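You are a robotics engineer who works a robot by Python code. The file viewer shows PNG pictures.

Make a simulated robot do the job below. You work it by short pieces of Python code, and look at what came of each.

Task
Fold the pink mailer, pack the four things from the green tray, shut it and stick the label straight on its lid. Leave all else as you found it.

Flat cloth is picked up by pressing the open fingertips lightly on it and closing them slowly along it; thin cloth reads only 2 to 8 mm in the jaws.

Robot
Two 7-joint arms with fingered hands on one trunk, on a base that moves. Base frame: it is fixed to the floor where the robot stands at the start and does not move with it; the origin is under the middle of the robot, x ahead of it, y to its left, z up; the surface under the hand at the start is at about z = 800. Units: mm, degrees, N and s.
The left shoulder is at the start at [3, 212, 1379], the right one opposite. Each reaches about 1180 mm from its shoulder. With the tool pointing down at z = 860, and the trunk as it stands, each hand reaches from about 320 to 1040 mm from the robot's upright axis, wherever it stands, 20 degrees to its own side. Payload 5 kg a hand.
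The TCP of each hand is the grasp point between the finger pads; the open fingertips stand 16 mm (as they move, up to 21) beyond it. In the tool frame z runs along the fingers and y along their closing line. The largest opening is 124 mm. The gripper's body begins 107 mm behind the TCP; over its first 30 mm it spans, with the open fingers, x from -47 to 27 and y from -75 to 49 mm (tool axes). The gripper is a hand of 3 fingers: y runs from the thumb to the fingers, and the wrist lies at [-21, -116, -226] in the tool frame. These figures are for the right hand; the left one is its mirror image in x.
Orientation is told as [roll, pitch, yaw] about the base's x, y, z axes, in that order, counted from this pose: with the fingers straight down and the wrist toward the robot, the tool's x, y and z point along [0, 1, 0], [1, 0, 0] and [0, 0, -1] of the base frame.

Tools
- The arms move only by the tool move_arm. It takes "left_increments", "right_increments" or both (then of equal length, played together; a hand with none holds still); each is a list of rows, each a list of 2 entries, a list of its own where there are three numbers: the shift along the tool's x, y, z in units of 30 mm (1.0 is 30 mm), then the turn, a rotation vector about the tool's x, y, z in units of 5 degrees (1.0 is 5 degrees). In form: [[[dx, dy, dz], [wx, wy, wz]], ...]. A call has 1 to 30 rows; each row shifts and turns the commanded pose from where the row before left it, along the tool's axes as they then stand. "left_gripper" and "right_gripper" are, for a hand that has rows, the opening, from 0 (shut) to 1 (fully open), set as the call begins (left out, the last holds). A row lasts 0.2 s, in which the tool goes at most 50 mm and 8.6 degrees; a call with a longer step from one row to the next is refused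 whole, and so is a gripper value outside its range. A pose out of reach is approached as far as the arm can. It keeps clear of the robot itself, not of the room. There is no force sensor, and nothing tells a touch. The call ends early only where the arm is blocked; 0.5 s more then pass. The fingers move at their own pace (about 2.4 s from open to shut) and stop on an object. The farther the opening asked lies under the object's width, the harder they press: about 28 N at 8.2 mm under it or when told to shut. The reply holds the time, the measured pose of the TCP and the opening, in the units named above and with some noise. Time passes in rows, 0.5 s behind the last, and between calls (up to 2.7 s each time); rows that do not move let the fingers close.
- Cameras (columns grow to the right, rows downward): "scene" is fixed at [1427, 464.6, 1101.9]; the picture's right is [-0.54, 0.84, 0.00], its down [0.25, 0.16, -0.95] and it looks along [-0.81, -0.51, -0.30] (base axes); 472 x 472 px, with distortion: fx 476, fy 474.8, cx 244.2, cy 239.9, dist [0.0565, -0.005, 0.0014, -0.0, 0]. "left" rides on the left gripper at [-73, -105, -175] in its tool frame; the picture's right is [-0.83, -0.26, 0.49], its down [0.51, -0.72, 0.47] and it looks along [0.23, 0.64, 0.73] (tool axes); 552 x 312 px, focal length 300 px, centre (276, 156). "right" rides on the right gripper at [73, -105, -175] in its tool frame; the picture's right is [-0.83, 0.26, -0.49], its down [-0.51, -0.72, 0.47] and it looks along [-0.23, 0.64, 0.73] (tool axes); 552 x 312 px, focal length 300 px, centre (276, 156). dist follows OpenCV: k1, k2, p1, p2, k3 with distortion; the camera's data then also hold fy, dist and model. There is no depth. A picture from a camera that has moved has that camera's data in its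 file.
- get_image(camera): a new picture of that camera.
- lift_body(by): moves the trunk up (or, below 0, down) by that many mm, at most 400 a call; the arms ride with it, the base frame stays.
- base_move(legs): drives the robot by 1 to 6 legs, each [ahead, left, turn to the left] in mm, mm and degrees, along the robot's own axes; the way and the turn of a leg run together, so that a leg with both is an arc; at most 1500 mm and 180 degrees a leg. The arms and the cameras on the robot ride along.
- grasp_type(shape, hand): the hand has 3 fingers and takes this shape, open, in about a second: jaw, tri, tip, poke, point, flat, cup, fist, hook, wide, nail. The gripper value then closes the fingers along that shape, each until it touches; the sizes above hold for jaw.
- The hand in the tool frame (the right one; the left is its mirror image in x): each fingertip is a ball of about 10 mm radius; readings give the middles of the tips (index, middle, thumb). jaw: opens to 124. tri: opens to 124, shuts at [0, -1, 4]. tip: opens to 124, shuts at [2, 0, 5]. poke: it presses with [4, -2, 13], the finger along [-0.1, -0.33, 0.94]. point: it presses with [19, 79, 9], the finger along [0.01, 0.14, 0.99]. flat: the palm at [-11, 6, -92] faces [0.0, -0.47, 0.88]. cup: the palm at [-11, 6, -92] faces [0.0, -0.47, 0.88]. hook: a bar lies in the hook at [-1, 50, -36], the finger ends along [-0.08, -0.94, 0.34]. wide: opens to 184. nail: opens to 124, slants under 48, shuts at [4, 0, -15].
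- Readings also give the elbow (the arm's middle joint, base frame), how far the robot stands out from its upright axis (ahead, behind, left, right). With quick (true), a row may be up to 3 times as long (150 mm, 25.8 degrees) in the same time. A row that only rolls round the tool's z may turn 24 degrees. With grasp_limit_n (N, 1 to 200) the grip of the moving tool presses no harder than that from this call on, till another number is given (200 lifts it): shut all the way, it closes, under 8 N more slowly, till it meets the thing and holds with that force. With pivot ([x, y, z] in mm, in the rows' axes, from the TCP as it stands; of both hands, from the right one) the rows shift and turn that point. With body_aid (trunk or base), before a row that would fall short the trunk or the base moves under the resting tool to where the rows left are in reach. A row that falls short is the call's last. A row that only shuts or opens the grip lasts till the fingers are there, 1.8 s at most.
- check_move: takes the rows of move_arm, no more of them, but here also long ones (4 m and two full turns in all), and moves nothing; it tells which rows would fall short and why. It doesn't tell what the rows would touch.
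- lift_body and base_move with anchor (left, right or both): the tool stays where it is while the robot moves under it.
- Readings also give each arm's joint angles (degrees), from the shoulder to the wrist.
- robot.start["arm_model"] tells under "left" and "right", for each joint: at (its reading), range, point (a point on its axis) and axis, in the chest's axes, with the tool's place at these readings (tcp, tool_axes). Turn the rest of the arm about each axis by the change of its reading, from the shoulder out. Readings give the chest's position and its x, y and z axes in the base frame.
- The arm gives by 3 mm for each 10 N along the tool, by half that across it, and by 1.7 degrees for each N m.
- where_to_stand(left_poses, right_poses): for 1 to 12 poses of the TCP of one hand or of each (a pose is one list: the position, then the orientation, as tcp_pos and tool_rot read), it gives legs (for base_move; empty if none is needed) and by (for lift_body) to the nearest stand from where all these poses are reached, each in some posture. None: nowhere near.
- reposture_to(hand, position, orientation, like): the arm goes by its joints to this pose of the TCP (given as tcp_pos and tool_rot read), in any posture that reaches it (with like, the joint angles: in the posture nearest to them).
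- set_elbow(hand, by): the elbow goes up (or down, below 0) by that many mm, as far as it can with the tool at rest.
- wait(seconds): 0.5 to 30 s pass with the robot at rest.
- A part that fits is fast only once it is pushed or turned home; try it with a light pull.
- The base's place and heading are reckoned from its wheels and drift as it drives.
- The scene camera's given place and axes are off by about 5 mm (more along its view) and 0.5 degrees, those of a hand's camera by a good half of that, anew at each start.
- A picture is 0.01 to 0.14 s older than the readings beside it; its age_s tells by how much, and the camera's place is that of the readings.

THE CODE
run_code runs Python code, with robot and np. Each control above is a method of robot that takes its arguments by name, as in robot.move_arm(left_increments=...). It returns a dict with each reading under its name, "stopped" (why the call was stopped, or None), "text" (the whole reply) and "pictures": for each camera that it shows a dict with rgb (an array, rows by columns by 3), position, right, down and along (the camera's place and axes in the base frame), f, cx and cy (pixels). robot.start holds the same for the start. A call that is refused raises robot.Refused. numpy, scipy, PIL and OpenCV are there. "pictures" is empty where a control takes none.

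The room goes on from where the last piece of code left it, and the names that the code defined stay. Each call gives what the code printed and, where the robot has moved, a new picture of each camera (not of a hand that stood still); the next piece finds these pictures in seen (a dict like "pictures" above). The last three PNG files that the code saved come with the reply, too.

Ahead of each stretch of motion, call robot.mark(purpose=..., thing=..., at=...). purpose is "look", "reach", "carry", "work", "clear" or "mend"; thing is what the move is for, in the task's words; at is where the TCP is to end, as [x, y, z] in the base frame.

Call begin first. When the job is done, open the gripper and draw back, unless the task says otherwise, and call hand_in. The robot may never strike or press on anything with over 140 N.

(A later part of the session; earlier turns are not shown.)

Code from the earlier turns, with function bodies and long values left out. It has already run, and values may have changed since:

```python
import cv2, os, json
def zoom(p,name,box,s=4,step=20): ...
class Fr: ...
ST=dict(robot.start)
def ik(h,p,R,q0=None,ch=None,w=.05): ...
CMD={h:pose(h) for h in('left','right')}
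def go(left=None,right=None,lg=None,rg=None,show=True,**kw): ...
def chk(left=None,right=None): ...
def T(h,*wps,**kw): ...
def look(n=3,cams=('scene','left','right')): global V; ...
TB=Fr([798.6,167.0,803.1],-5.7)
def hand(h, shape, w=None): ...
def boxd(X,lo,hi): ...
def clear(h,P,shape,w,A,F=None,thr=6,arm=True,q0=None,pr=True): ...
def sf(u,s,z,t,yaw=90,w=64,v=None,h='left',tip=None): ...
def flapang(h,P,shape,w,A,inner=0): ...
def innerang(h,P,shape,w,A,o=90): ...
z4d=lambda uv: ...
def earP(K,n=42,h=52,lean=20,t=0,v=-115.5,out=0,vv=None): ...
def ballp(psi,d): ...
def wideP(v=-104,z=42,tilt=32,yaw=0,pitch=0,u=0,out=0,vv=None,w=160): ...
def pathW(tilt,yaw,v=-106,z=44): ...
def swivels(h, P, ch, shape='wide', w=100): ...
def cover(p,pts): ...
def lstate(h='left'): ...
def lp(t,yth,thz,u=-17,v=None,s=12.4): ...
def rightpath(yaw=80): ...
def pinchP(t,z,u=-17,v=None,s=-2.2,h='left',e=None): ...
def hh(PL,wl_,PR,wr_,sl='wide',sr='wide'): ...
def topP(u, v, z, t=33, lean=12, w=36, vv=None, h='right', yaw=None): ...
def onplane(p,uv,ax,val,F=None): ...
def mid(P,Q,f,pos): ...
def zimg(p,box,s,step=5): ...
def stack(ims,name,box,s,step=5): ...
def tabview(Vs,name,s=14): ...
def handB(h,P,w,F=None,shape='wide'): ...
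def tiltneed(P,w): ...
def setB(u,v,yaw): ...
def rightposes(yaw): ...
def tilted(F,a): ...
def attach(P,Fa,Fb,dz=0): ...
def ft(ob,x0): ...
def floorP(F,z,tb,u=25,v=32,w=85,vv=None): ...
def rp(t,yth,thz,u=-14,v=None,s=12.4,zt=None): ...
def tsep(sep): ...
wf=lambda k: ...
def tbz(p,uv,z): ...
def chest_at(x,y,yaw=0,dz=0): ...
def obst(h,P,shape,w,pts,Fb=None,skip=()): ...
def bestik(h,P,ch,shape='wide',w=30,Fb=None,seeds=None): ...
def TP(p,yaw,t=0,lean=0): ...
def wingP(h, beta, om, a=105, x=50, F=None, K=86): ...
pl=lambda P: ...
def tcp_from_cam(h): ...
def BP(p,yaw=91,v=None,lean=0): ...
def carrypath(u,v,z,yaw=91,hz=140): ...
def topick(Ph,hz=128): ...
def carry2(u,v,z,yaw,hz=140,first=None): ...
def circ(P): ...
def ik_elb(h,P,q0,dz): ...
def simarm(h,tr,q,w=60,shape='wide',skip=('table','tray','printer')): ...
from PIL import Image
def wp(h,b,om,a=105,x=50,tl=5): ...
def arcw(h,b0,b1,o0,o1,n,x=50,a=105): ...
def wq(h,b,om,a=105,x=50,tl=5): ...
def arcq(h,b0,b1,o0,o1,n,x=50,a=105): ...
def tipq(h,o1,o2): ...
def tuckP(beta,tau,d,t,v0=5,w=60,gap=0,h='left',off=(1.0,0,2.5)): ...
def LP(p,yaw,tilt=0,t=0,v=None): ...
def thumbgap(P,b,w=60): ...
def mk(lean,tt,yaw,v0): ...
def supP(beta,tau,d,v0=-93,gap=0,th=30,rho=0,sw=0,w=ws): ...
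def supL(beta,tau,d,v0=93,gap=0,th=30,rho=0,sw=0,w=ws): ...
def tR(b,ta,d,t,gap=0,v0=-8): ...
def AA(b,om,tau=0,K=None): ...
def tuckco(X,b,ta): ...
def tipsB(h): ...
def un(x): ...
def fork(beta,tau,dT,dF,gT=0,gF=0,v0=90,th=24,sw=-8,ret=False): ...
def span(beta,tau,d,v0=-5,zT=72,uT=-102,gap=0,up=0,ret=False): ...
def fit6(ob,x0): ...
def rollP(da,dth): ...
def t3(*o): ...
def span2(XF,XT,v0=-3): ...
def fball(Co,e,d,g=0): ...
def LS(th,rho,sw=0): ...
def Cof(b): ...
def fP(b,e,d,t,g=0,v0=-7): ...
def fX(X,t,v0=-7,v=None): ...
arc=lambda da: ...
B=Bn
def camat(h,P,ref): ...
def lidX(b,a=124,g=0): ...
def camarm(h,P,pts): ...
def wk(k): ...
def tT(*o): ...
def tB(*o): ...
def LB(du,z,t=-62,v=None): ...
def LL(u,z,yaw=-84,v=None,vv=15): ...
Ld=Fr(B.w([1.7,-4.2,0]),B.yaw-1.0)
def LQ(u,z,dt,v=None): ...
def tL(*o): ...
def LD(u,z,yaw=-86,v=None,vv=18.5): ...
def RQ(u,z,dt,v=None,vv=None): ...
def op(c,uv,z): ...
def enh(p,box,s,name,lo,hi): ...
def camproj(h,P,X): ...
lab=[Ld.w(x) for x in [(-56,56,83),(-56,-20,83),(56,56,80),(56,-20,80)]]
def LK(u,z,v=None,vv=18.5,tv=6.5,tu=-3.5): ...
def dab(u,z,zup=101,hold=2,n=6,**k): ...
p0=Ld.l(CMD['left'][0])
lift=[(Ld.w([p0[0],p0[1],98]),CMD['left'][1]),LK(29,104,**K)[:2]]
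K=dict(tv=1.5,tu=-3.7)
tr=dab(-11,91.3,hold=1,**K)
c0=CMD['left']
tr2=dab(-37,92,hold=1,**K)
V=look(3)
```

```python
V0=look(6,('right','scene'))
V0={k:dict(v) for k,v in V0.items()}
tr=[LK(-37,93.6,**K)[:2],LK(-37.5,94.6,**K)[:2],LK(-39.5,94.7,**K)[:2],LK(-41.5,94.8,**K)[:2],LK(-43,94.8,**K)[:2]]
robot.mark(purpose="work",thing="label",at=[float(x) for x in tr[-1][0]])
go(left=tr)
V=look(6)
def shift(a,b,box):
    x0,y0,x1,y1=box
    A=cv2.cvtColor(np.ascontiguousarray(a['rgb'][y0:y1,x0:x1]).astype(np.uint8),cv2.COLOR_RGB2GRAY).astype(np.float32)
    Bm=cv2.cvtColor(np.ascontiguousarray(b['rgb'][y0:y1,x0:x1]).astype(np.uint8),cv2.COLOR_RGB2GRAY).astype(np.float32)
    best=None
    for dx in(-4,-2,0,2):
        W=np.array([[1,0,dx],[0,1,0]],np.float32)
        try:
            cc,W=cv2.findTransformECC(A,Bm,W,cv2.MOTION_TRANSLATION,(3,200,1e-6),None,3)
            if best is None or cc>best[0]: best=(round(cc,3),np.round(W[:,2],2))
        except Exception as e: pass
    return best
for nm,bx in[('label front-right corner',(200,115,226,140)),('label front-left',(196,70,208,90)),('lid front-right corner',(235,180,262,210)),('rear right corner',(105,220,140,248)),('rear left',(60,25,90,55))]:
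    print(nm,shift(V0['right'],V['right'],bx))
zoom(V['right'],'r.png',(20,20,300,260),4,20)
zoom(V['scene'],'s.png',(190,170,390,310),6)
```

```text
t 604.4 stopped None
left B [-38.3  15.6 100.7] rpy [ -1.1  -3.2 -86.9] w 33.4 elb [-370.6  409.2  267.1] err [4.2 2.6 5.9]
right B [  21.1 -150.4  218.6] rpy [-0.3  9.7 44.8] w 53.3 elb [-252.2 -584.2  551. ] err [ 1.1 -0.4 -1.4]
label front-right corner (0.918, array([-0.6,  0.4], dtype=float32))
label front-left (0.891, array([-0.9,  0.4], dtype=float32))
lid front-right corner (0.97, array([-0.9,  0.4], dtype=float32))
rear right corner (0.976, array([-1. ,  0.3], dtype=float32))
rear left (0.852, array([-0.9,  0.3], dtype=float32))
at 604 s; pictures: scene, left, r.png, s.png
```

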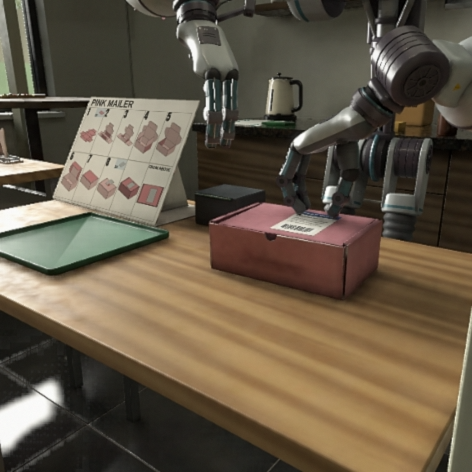

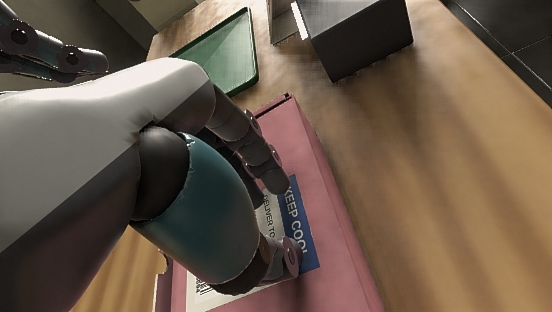

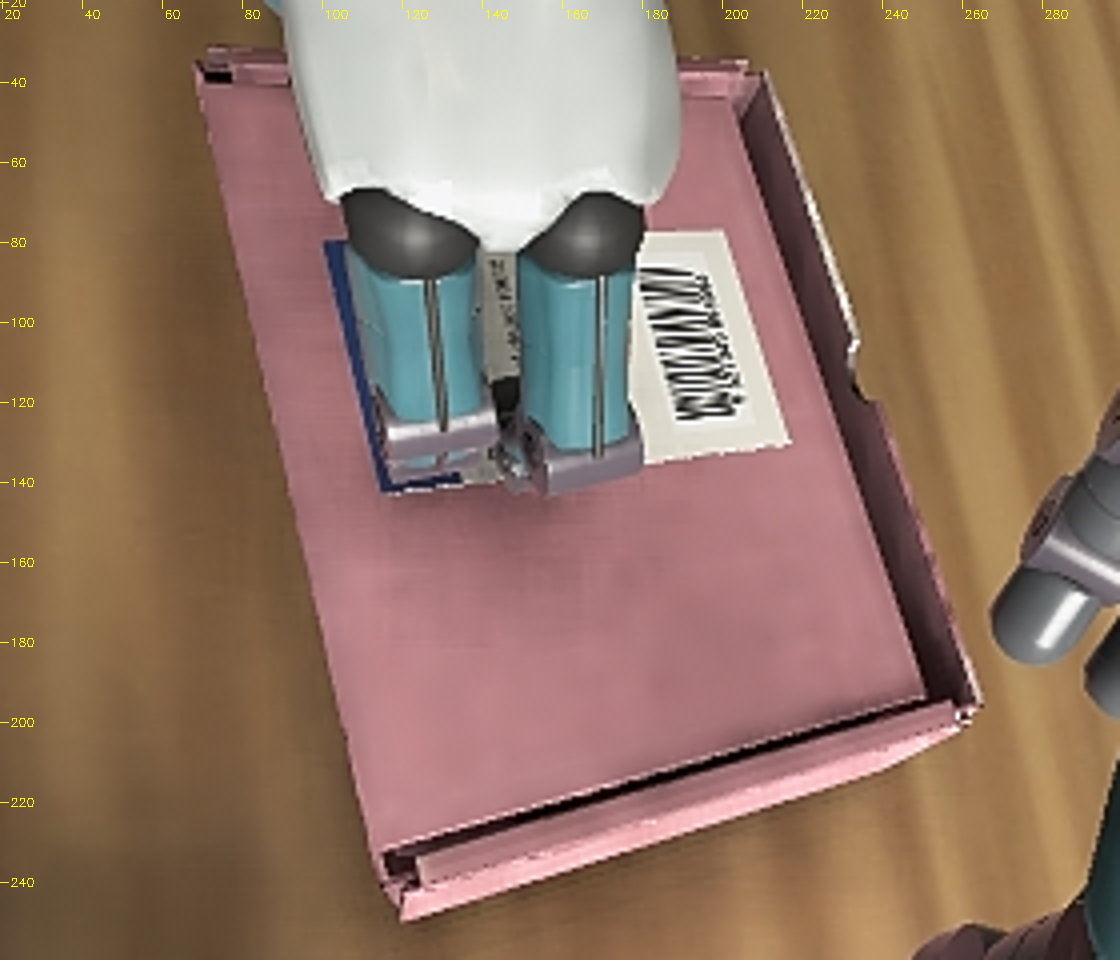

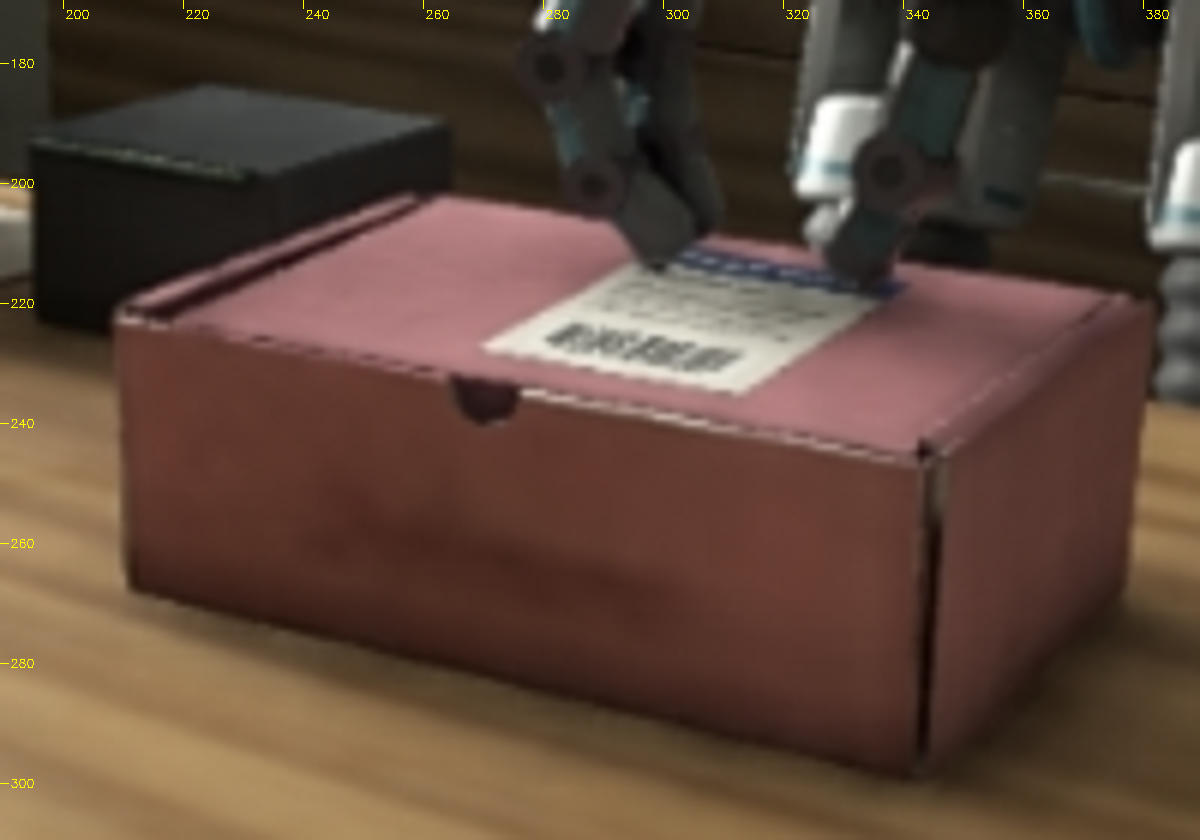

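```python
for nm,bx in[('thumb',(324,190,345,212)),('fingers',(276,176,306,204)),('box',(205,215,260,270))]:
    print(nm,shift(V0['scene'],V['scene'],bx))
for nm,bx in[('knuckles',(115,62,180,92)),('pip',(120,120,178,134))]:
    x0,y0,x1,y1=bx
    A=cv2.cvtColor(np.ascontiguousarray(V0['right']['rgb'][y0:y1,x0:x1]).astype(np.uint8),cv2.COLOR_RGB2GRAY).astype(np.float32)
    Bm=cv2.cvtColor(np.ascontiguousarray(V['right']['rgb'][y0:y1,x0-6:x1-6]).astype(np.uint8),cv2.COLOR_RGB2GRAY).astype(np.float32)
    cc,W=cv2.findTransformECC(A,Bm,np.eye(2,3,dtype=np.float32),cv2.MOTION_TRANSLATION,(3,200,1e-6),None,3); print(nm,cc,W[:,2]-[6,0])
def prj(p,X):
    d=X-np.array(p['position']); return np.array([p['cx']+p['f']*(d@p['right'])/(d@p['along']),p['cy']+p['f']*(d@p['down'])/(d@p['along'])])
for c,X in(('scene',np.array([-36,48,105.])),('scene',np.array([-25,-20,120.])),('right',np.array([-30,-25,160.]))):
    o=prj(V[c],Ld.w(X)); print(c,np.round(o,1),[np.round(prj(V[c],Ld.w(X+d))-o,2).tolist() for d in np.eye(3)])
a=np.hstack([np.array(Image.fromarray(v['scene']['rgb'].astype(np.uint8)).crop((280,190,350,235)).resize((700,450),Image.BICUBIC)) for v in(V0,V)])
Image.fromarray(np.clip(255*(a/255.)**0.6,0,255).astype(np.uint8)).save('s.png')
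zoom(V['left'],'l.png',(230,140,350,300),6,20)
```

```text
thumb (0.993, array([ 0.2, -0.1], dtype=float32))
fingers (0.959, array([ 1., -1.], dtype=float32))
box (0.999, array([ 0., -0.], dtype=float32))
knuckles 0.9938972709260384 [-8.2  0.6]
pip 0.9680005407189016 [-6.9  1.2]
scene [330.3 205.8] [[-0.24, 0.12], [0.56, 0.08], [0.03, -0.58]]
scene [291.1 193.3] [[-0.27, 0.11], [0.52, 0.07], [0.02, -0.57]]
right [151.3 112. ] [[1.21, -0.13], [-0.29, -1.03], [0.11, -0.54]]
at 604 s; pictures: s.png, l.png
```

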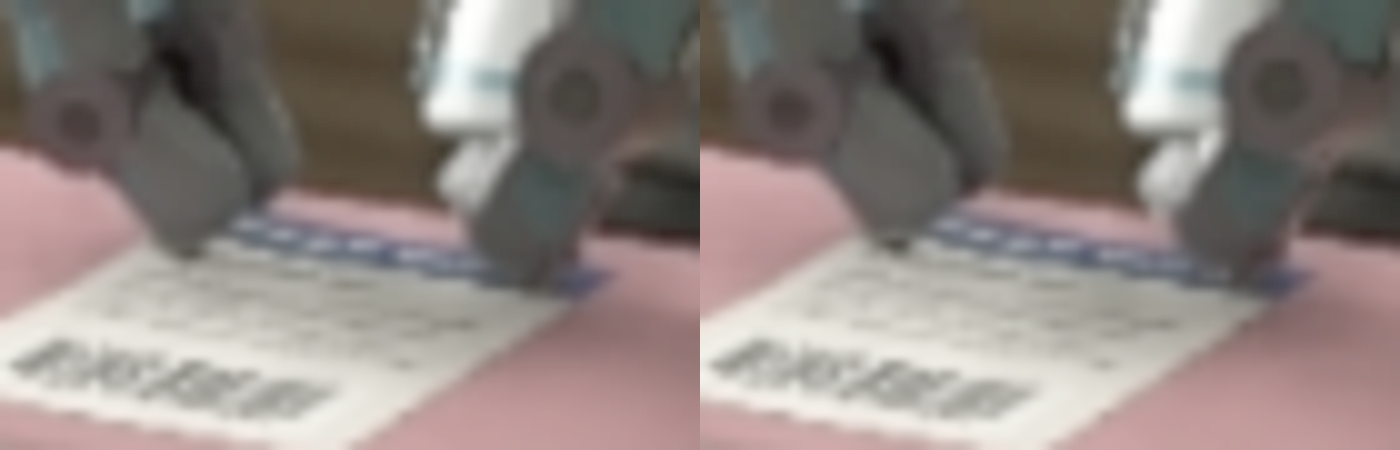

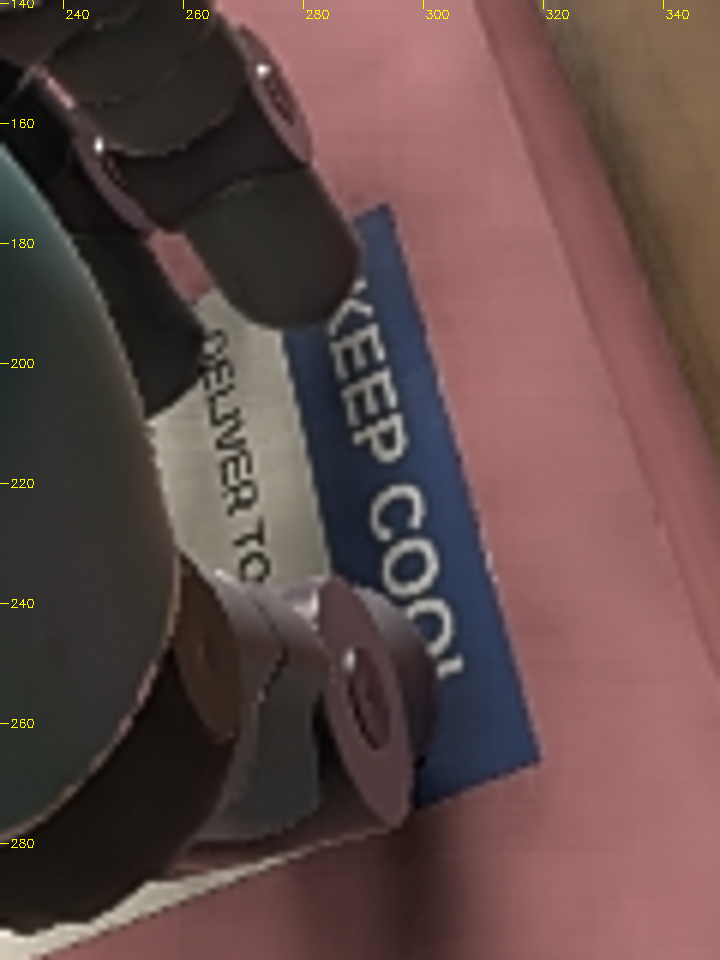

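```python
def meanerr(n=12):
    E=[]
    for i in range(n):
        r=robot.get_image(camera='left')
        if 'left_tcp_pos' in r: p=np.array(r['left_tcp_pos'],float)
        else: p=np.array(r['pictures']['left']['position'])-CMD['left'][1]@np.array([-73,-105,-175.])
        E.append(Ld.R.T@(p-CMD['left'][0]))
    return np.round(np.mean(E,0),1),np.round(np.std(E,0),1),'left_tcp_pos' in r
print('down',meanerr())
V1=dict(look(4))
tr=[LK(-43,98,**K)[:2],LK(-43.5,104,**K)[:2],LK(-45,110,**K)[:2]]
robot.mark(purpose="clear",thing="label",at=[float(x) for x in tr[-1][0]])
go(left=tr)
print('free',meanerr())
V=look(4)
print('fingers',shift(V1['scene'],V['scene'],(276,176,306,204)))
a=np.hstack([np.array(Image.fromarray(v['scene']['rgb'].astype(np.uint8)).crop((280,180,350,235)).resize((700,550),Image.BICUBIC)) for v in(V1,V)])
Image.fromarray(np.clip(255*(a/255.)**0.6,0,255).astype(np.uint8)).save('s.png')
zoom(V['left'],'l.png',(140,100,380,312),4.5,20)
```

```text
down (array([2.2, 0.6, 7. ]), array([0., 0., 0.]), False)
t 605.6 stopped None
left B [-41.8  14.5 111.8] rpy [ -1.3  -3.5 -86.9] w 34.2 elb [-372.4  411.9  270.3] err [2.7 1.4 1.8]
right B [  21.4 -150.3  218.6] rpy [-0.3  9.7 44.8] w 53.3 elb [-252.2 -584.2  551. ] err [ 1.4 -0.3 -1.4]
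free (array([1. , 2.4, 1.3]), array([0., 0., 0.]), False)
fingers (0.919, array([ 1.1, -6.7], dtype=float32))
at 606 s; pictures: scene, left, s.png, l.png
```

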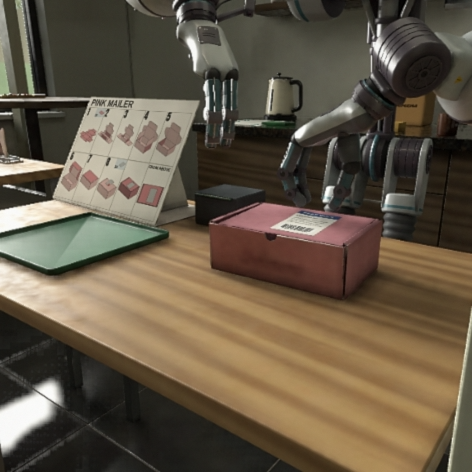

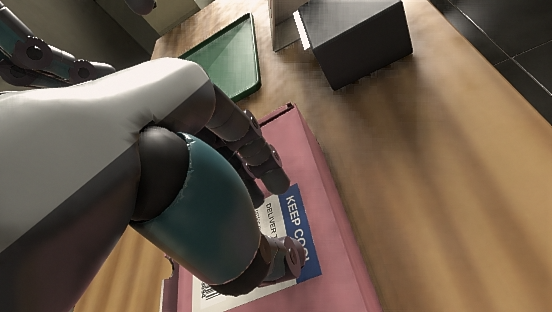

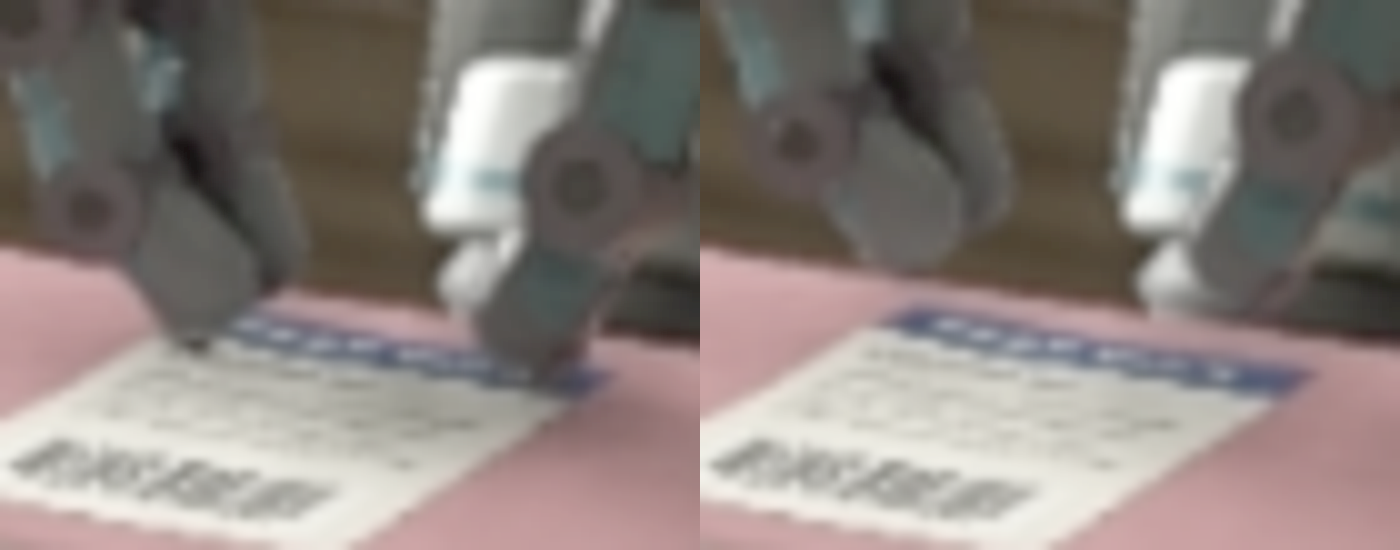

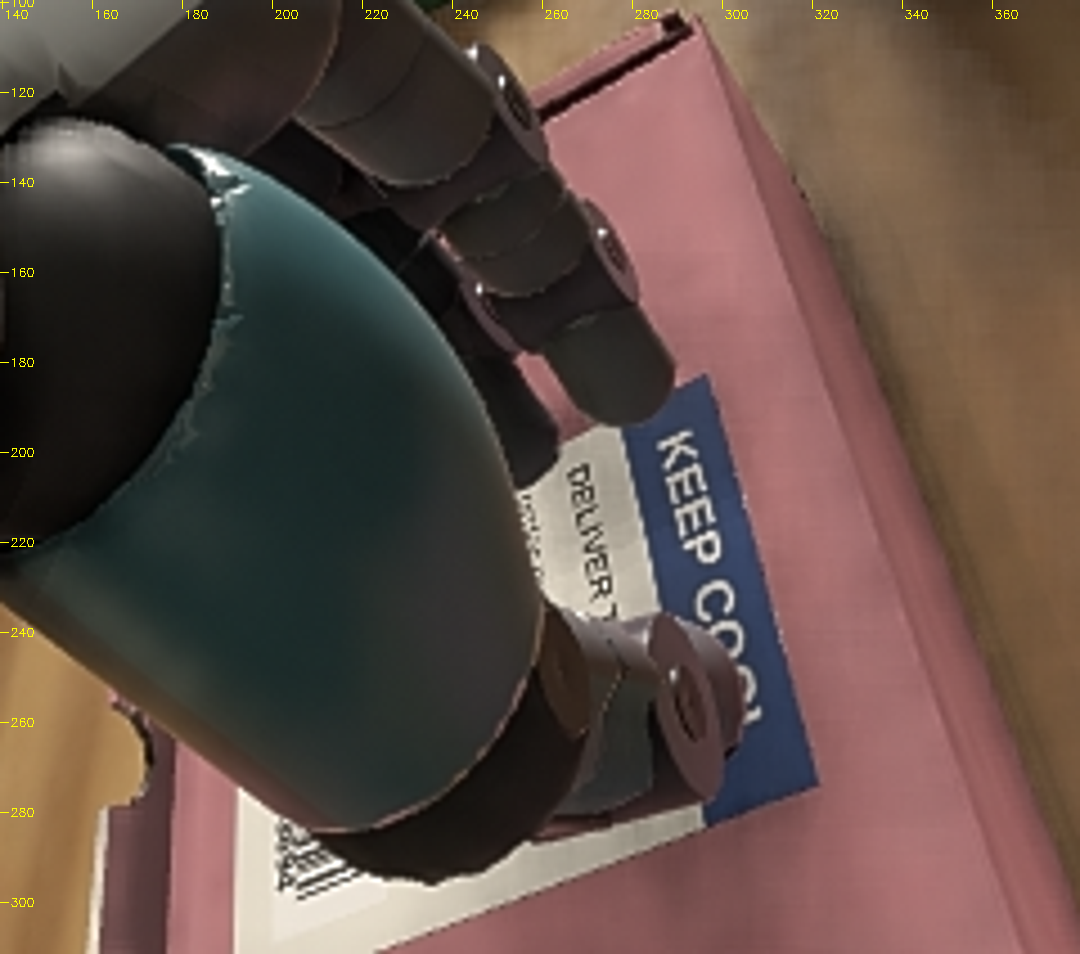

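```python
qL=np.array(ST['left_joint angles'],float)
PLf=LP((-50,150,225),-65,0,0)
trL=T('left',LK(-47,150,25,vv=28,**K),LP((-48,85,200),-76),PLf)
print(len(trL),camproj('left',PLf,lab))
chk(left=trL)
q=qL
for P in trL:
    print(np.round(Ld.l(P[0])),hh(P,80,CMD['right'],55)[0],end=' ')
    q=clear('left',P,'wide',80,AA(-1,89,85,89),thr=10,q0=q)
```

```text
7 [[344, 177], [345, 125], [266, 187], [274, 141]]
every row is in reach
left fingertips at the last pose, as now bent (base frame): [[688.0, 257.0, 1025.0], [710.0, 268.0, 1025.0], [673.0, 309.0, 1026.0]]
[-47.  17. 121.] 77 Traceback (most recent call last):
  File "code397", line 9, in <module>
    q=clear('left',P,'wide',80,AA(-1,89,85,89),thr=10,q0=q)
                               ~~^^^^^^^^^^^^^
  File "code322", line 2, in AA
    def AA(b,om,tau=0,K=None): K=K or K0; return {**A,'K':K,'lid':180-b-K,'wL':om,'wR':om,'tuck':tau}
                                                 ^^^^^^^^^^^^^^^^^^^^^^^^^^^^^^^^^^^^^^^^^^^^^^^^^^^^
TypeError: 'numpy.ndarray' object is not a mapping
at 606 s; pictures: scene
```

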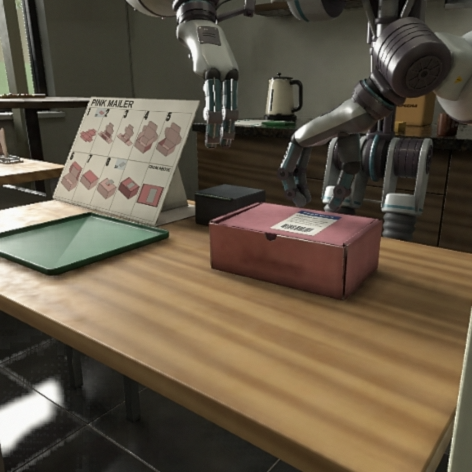

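```python
q=qL
for P in trL:
    q,e,pts=ik('left',P[0],P[1],q)
    nm,c,r=hand('left','wide',80); X=c@P[1].T+P[0]
    fa=np.linspace(pts[3],pts[5],14); Z=TB.l(np.r_[X,fa]); rr=np.r_[r,np.linspace(62,45,14)]
    print(np.round(Ld.l(P[0])),'hands',hh(P,80,CMD['right'],55)[0],'pillar',round(float((boxd(Z,[120,311,-800],[304,492,1500])-rr).min())),'lowest',round(float((Ld.l(X)[:,2]-r).min())),np.round(q).astype(int).tolist(),round(e,1))
```

```text
[-47.  17. 121.] hands 77 pillar 239 lowest 104 [41, 39, -42, 101, 81, -74, -46] 0.0
[-48.  24. 144.] hands 77 pillar 236 lowest 126 [42, 40, -41, 102, 82, -75, -45] 0.0
[-49.  39. 167.] hands 84 pillar 238 lowest 150 [42, 42, -40, 106, 81, -75, -40] 0.0
[-51.  71. 190.] hands 103 pillar 237 lowest 175 [42, 45, -38, 109, 80, -75, -35] 0.0
[-52. 103. 207.] hands 128 pillar 237 lowest 193 [41, 49, -36, 111, 80, -75, -31] 0.0
[-54. 136. 220.] hands 159 pillar 239 lowest 206 [39, 53, -33, 112, 80, -73, -27] 0.0
[-54. 153. 225.] hands 175 pillar 241 lowest 210 [38, 54, -32, 113, 80, -72, -26] 0.0
at 606 s; pictures: none, as the robot has not moved
```

```python
robot.mark(purpose="clear",thing="pink mailer",at=[float(x) for x in PLf[0]])
go(left=trL,lg=90/184)
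V=look(6)
zoom(V['scene'],'s.png',(190,170,390,310),6)
zoom(V['right'],'r.png',(40,15,290,265),4.4,20)
zoom(V['left'],'l.png',(180,20,460,270),4,20)
```

```text
t 607.5 stopped None
left B [-48.1 152.  227.3] rpy [  0.5  -0.3 -65.2] w 89.5 elb [-430.5  508.8  347.2] err [1.9 2.  2.3]
right B [  21.3 -151.7  217. ] rpy [-0.3  9.7 44.8] w 53.3 elb [-252.2 -584.2  551. ] err [ 1.3 -1.7 -3. ]
at 608 s; pictures: scene, left, s.png, r.png, l.png
```

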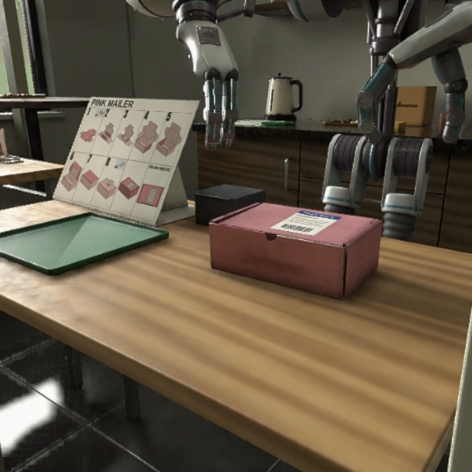

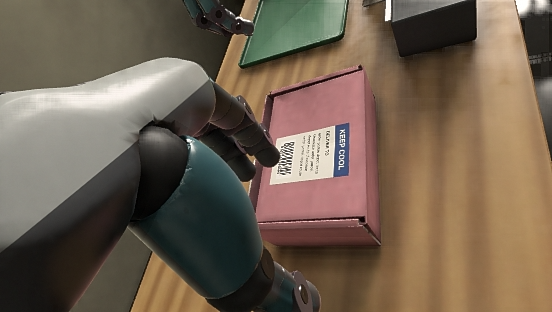

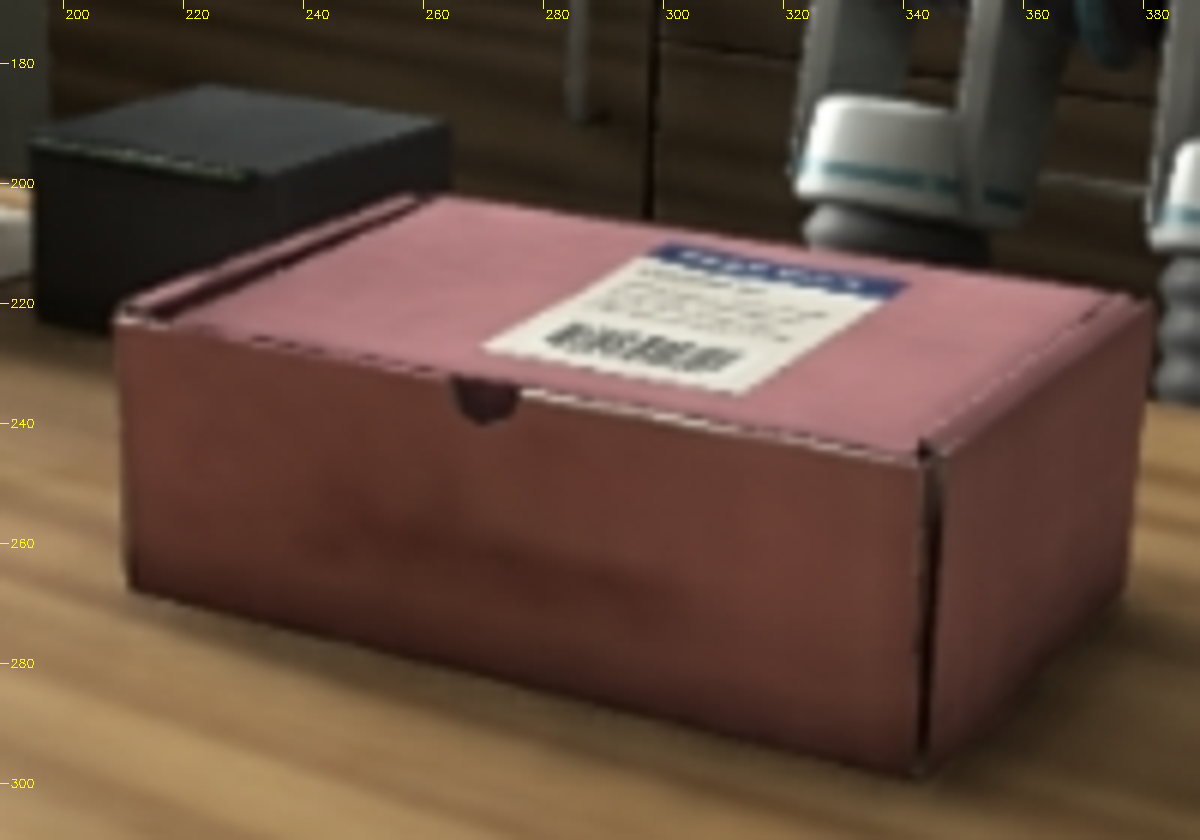

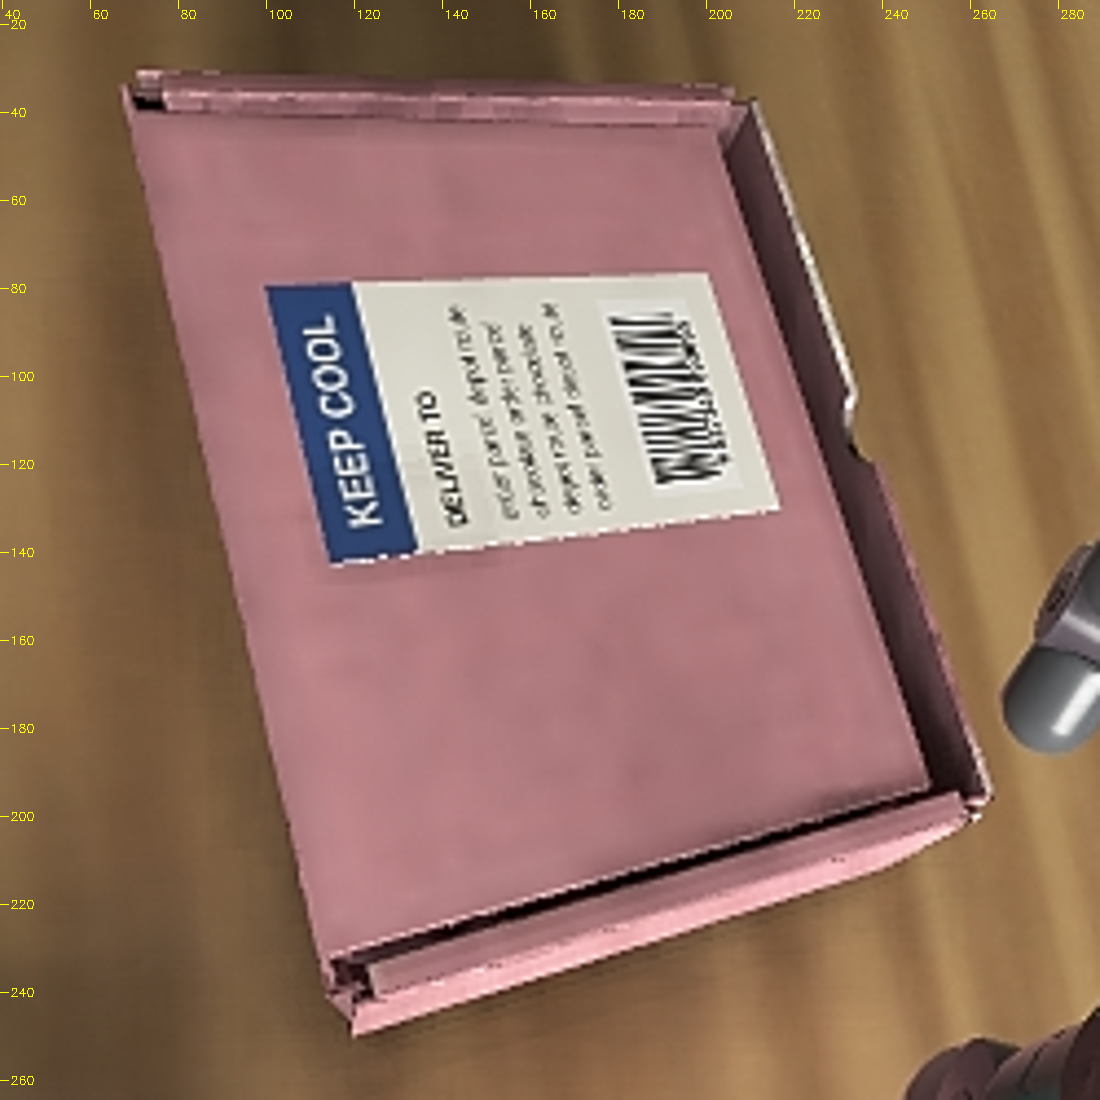

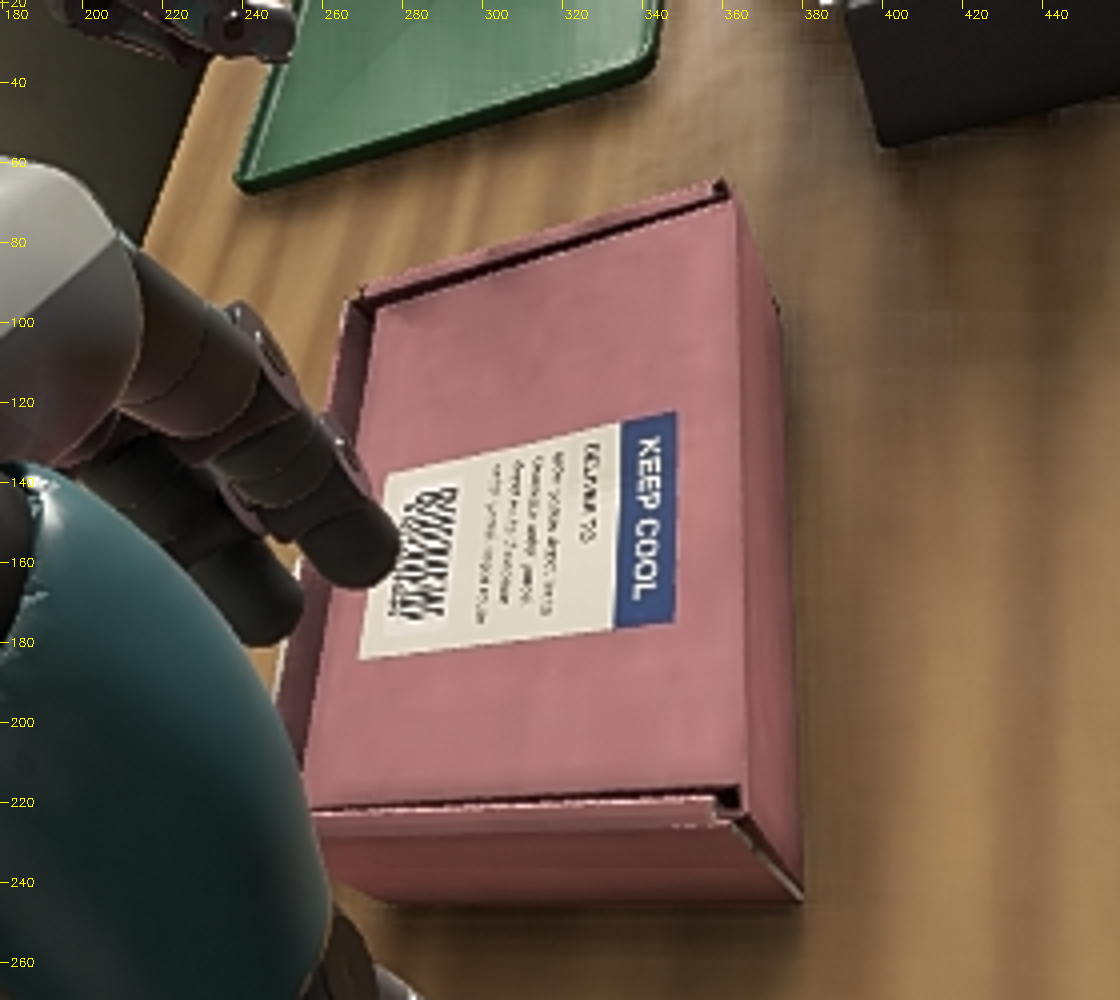

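```python
r_,l_,s_=V['right'],V['left'],V['scene']
print('lid corners'); 
c1=tL((r_,(250.3,193)),(l_,(273.5,96))); c2=tL((r_,(114.3,231.5)),(l_,(362,69)))
print('label corners')
a1=tL((r_,(99.6,79)),(l_,(348,174.5))); a2=tL((r_,(114.3,142.3)),(l_,(348.3,122))); a3=tL((r_,(216.5,130)),(l_,(276,137.3))); a4=tL((r_,(200,76.3)),(l_,(269,184)))
ang=lambda a,b: np.degrees(np.arctan2(b[1]-a[1],b[0]-a[0])).round(1)
print('label long edges',ang(a1,a4),ang(a2,a3),'lid edge',ang(c2,c1))
s0=robot.start['pictures']['scene']['rgb']
Image.fromarray(np.hstack([s0,s_['rgb'].astype(np.uint8)])).resize((1416,708),Image.BICUBIC).save('s.png')
zoom(s_,'c.png',(50,90,205,230),8,20)
```

```text
lid corners
[  71.8 -105.5   81.5] [1.8 1.3]
[ -75.2 -105.7   84.3] [1.  0.7]
label corners
[-56.3  57.3  84. ] [1.  0.9]
[-57.  -17.9  85.6] [1.5 1.1]
[ 54.9 -20.   82.2] [1.4 1.1]
[56.1 56.  81.5] [1.1 1. ]
label long edges -0.6 -1.0 lid edge 0.1
at 608 s; pictures: s.png, c.png
```

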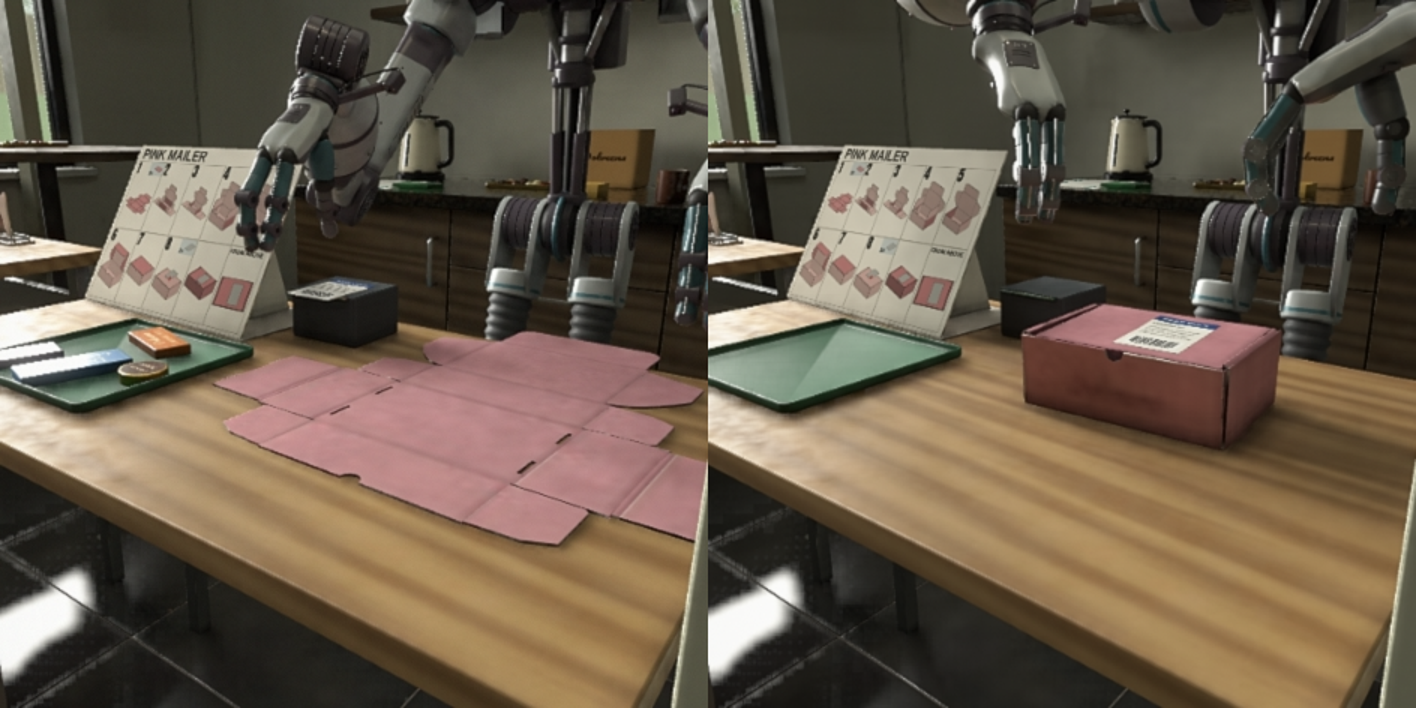

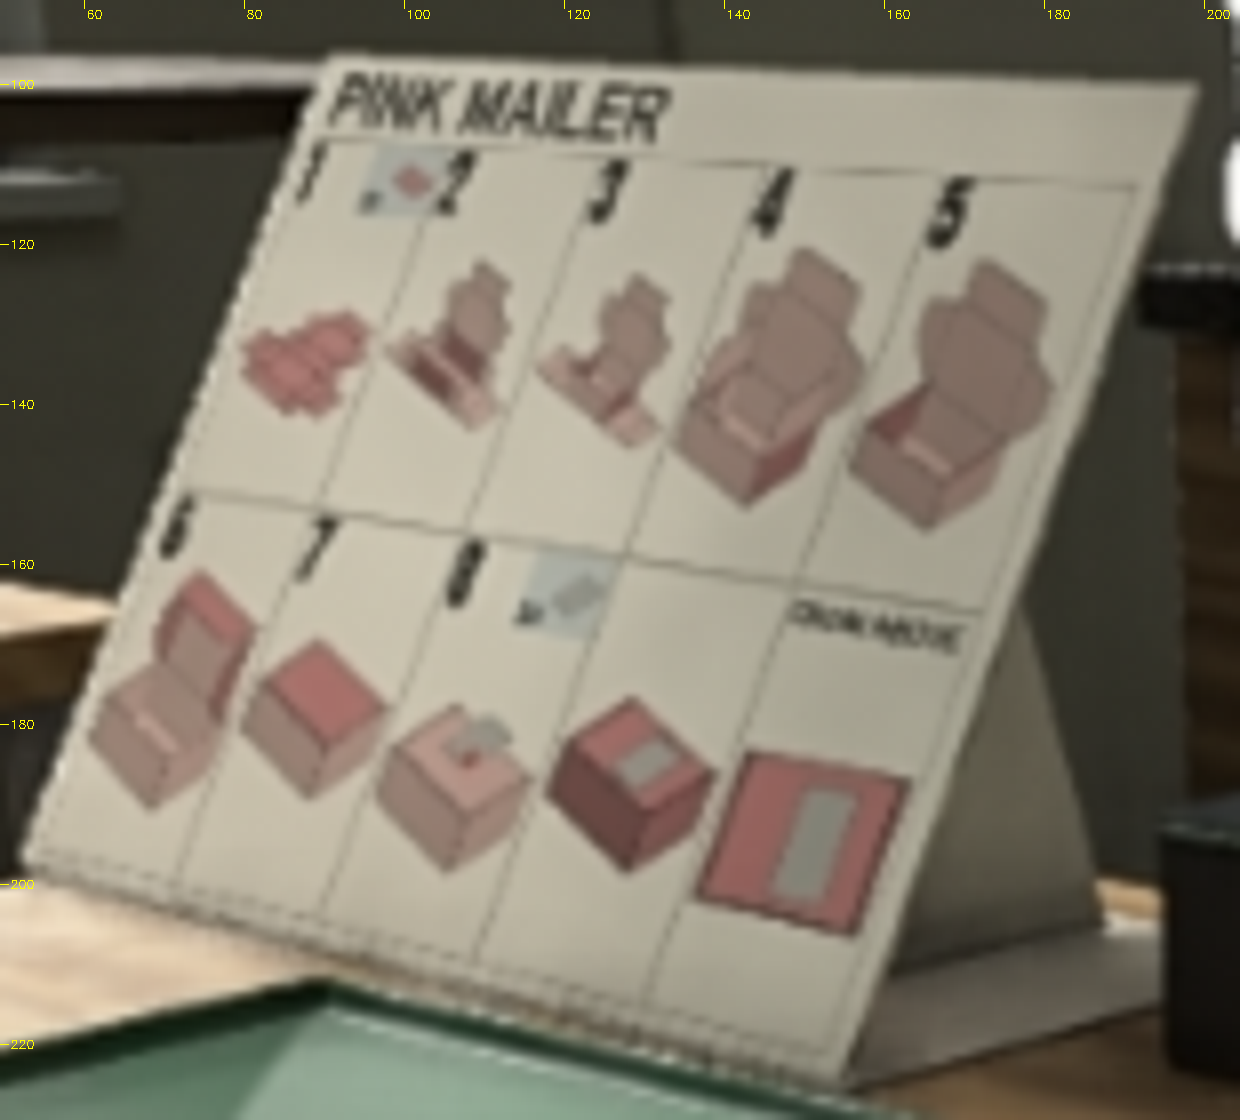

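Request:
hand_in()

```text
Handed in.
```

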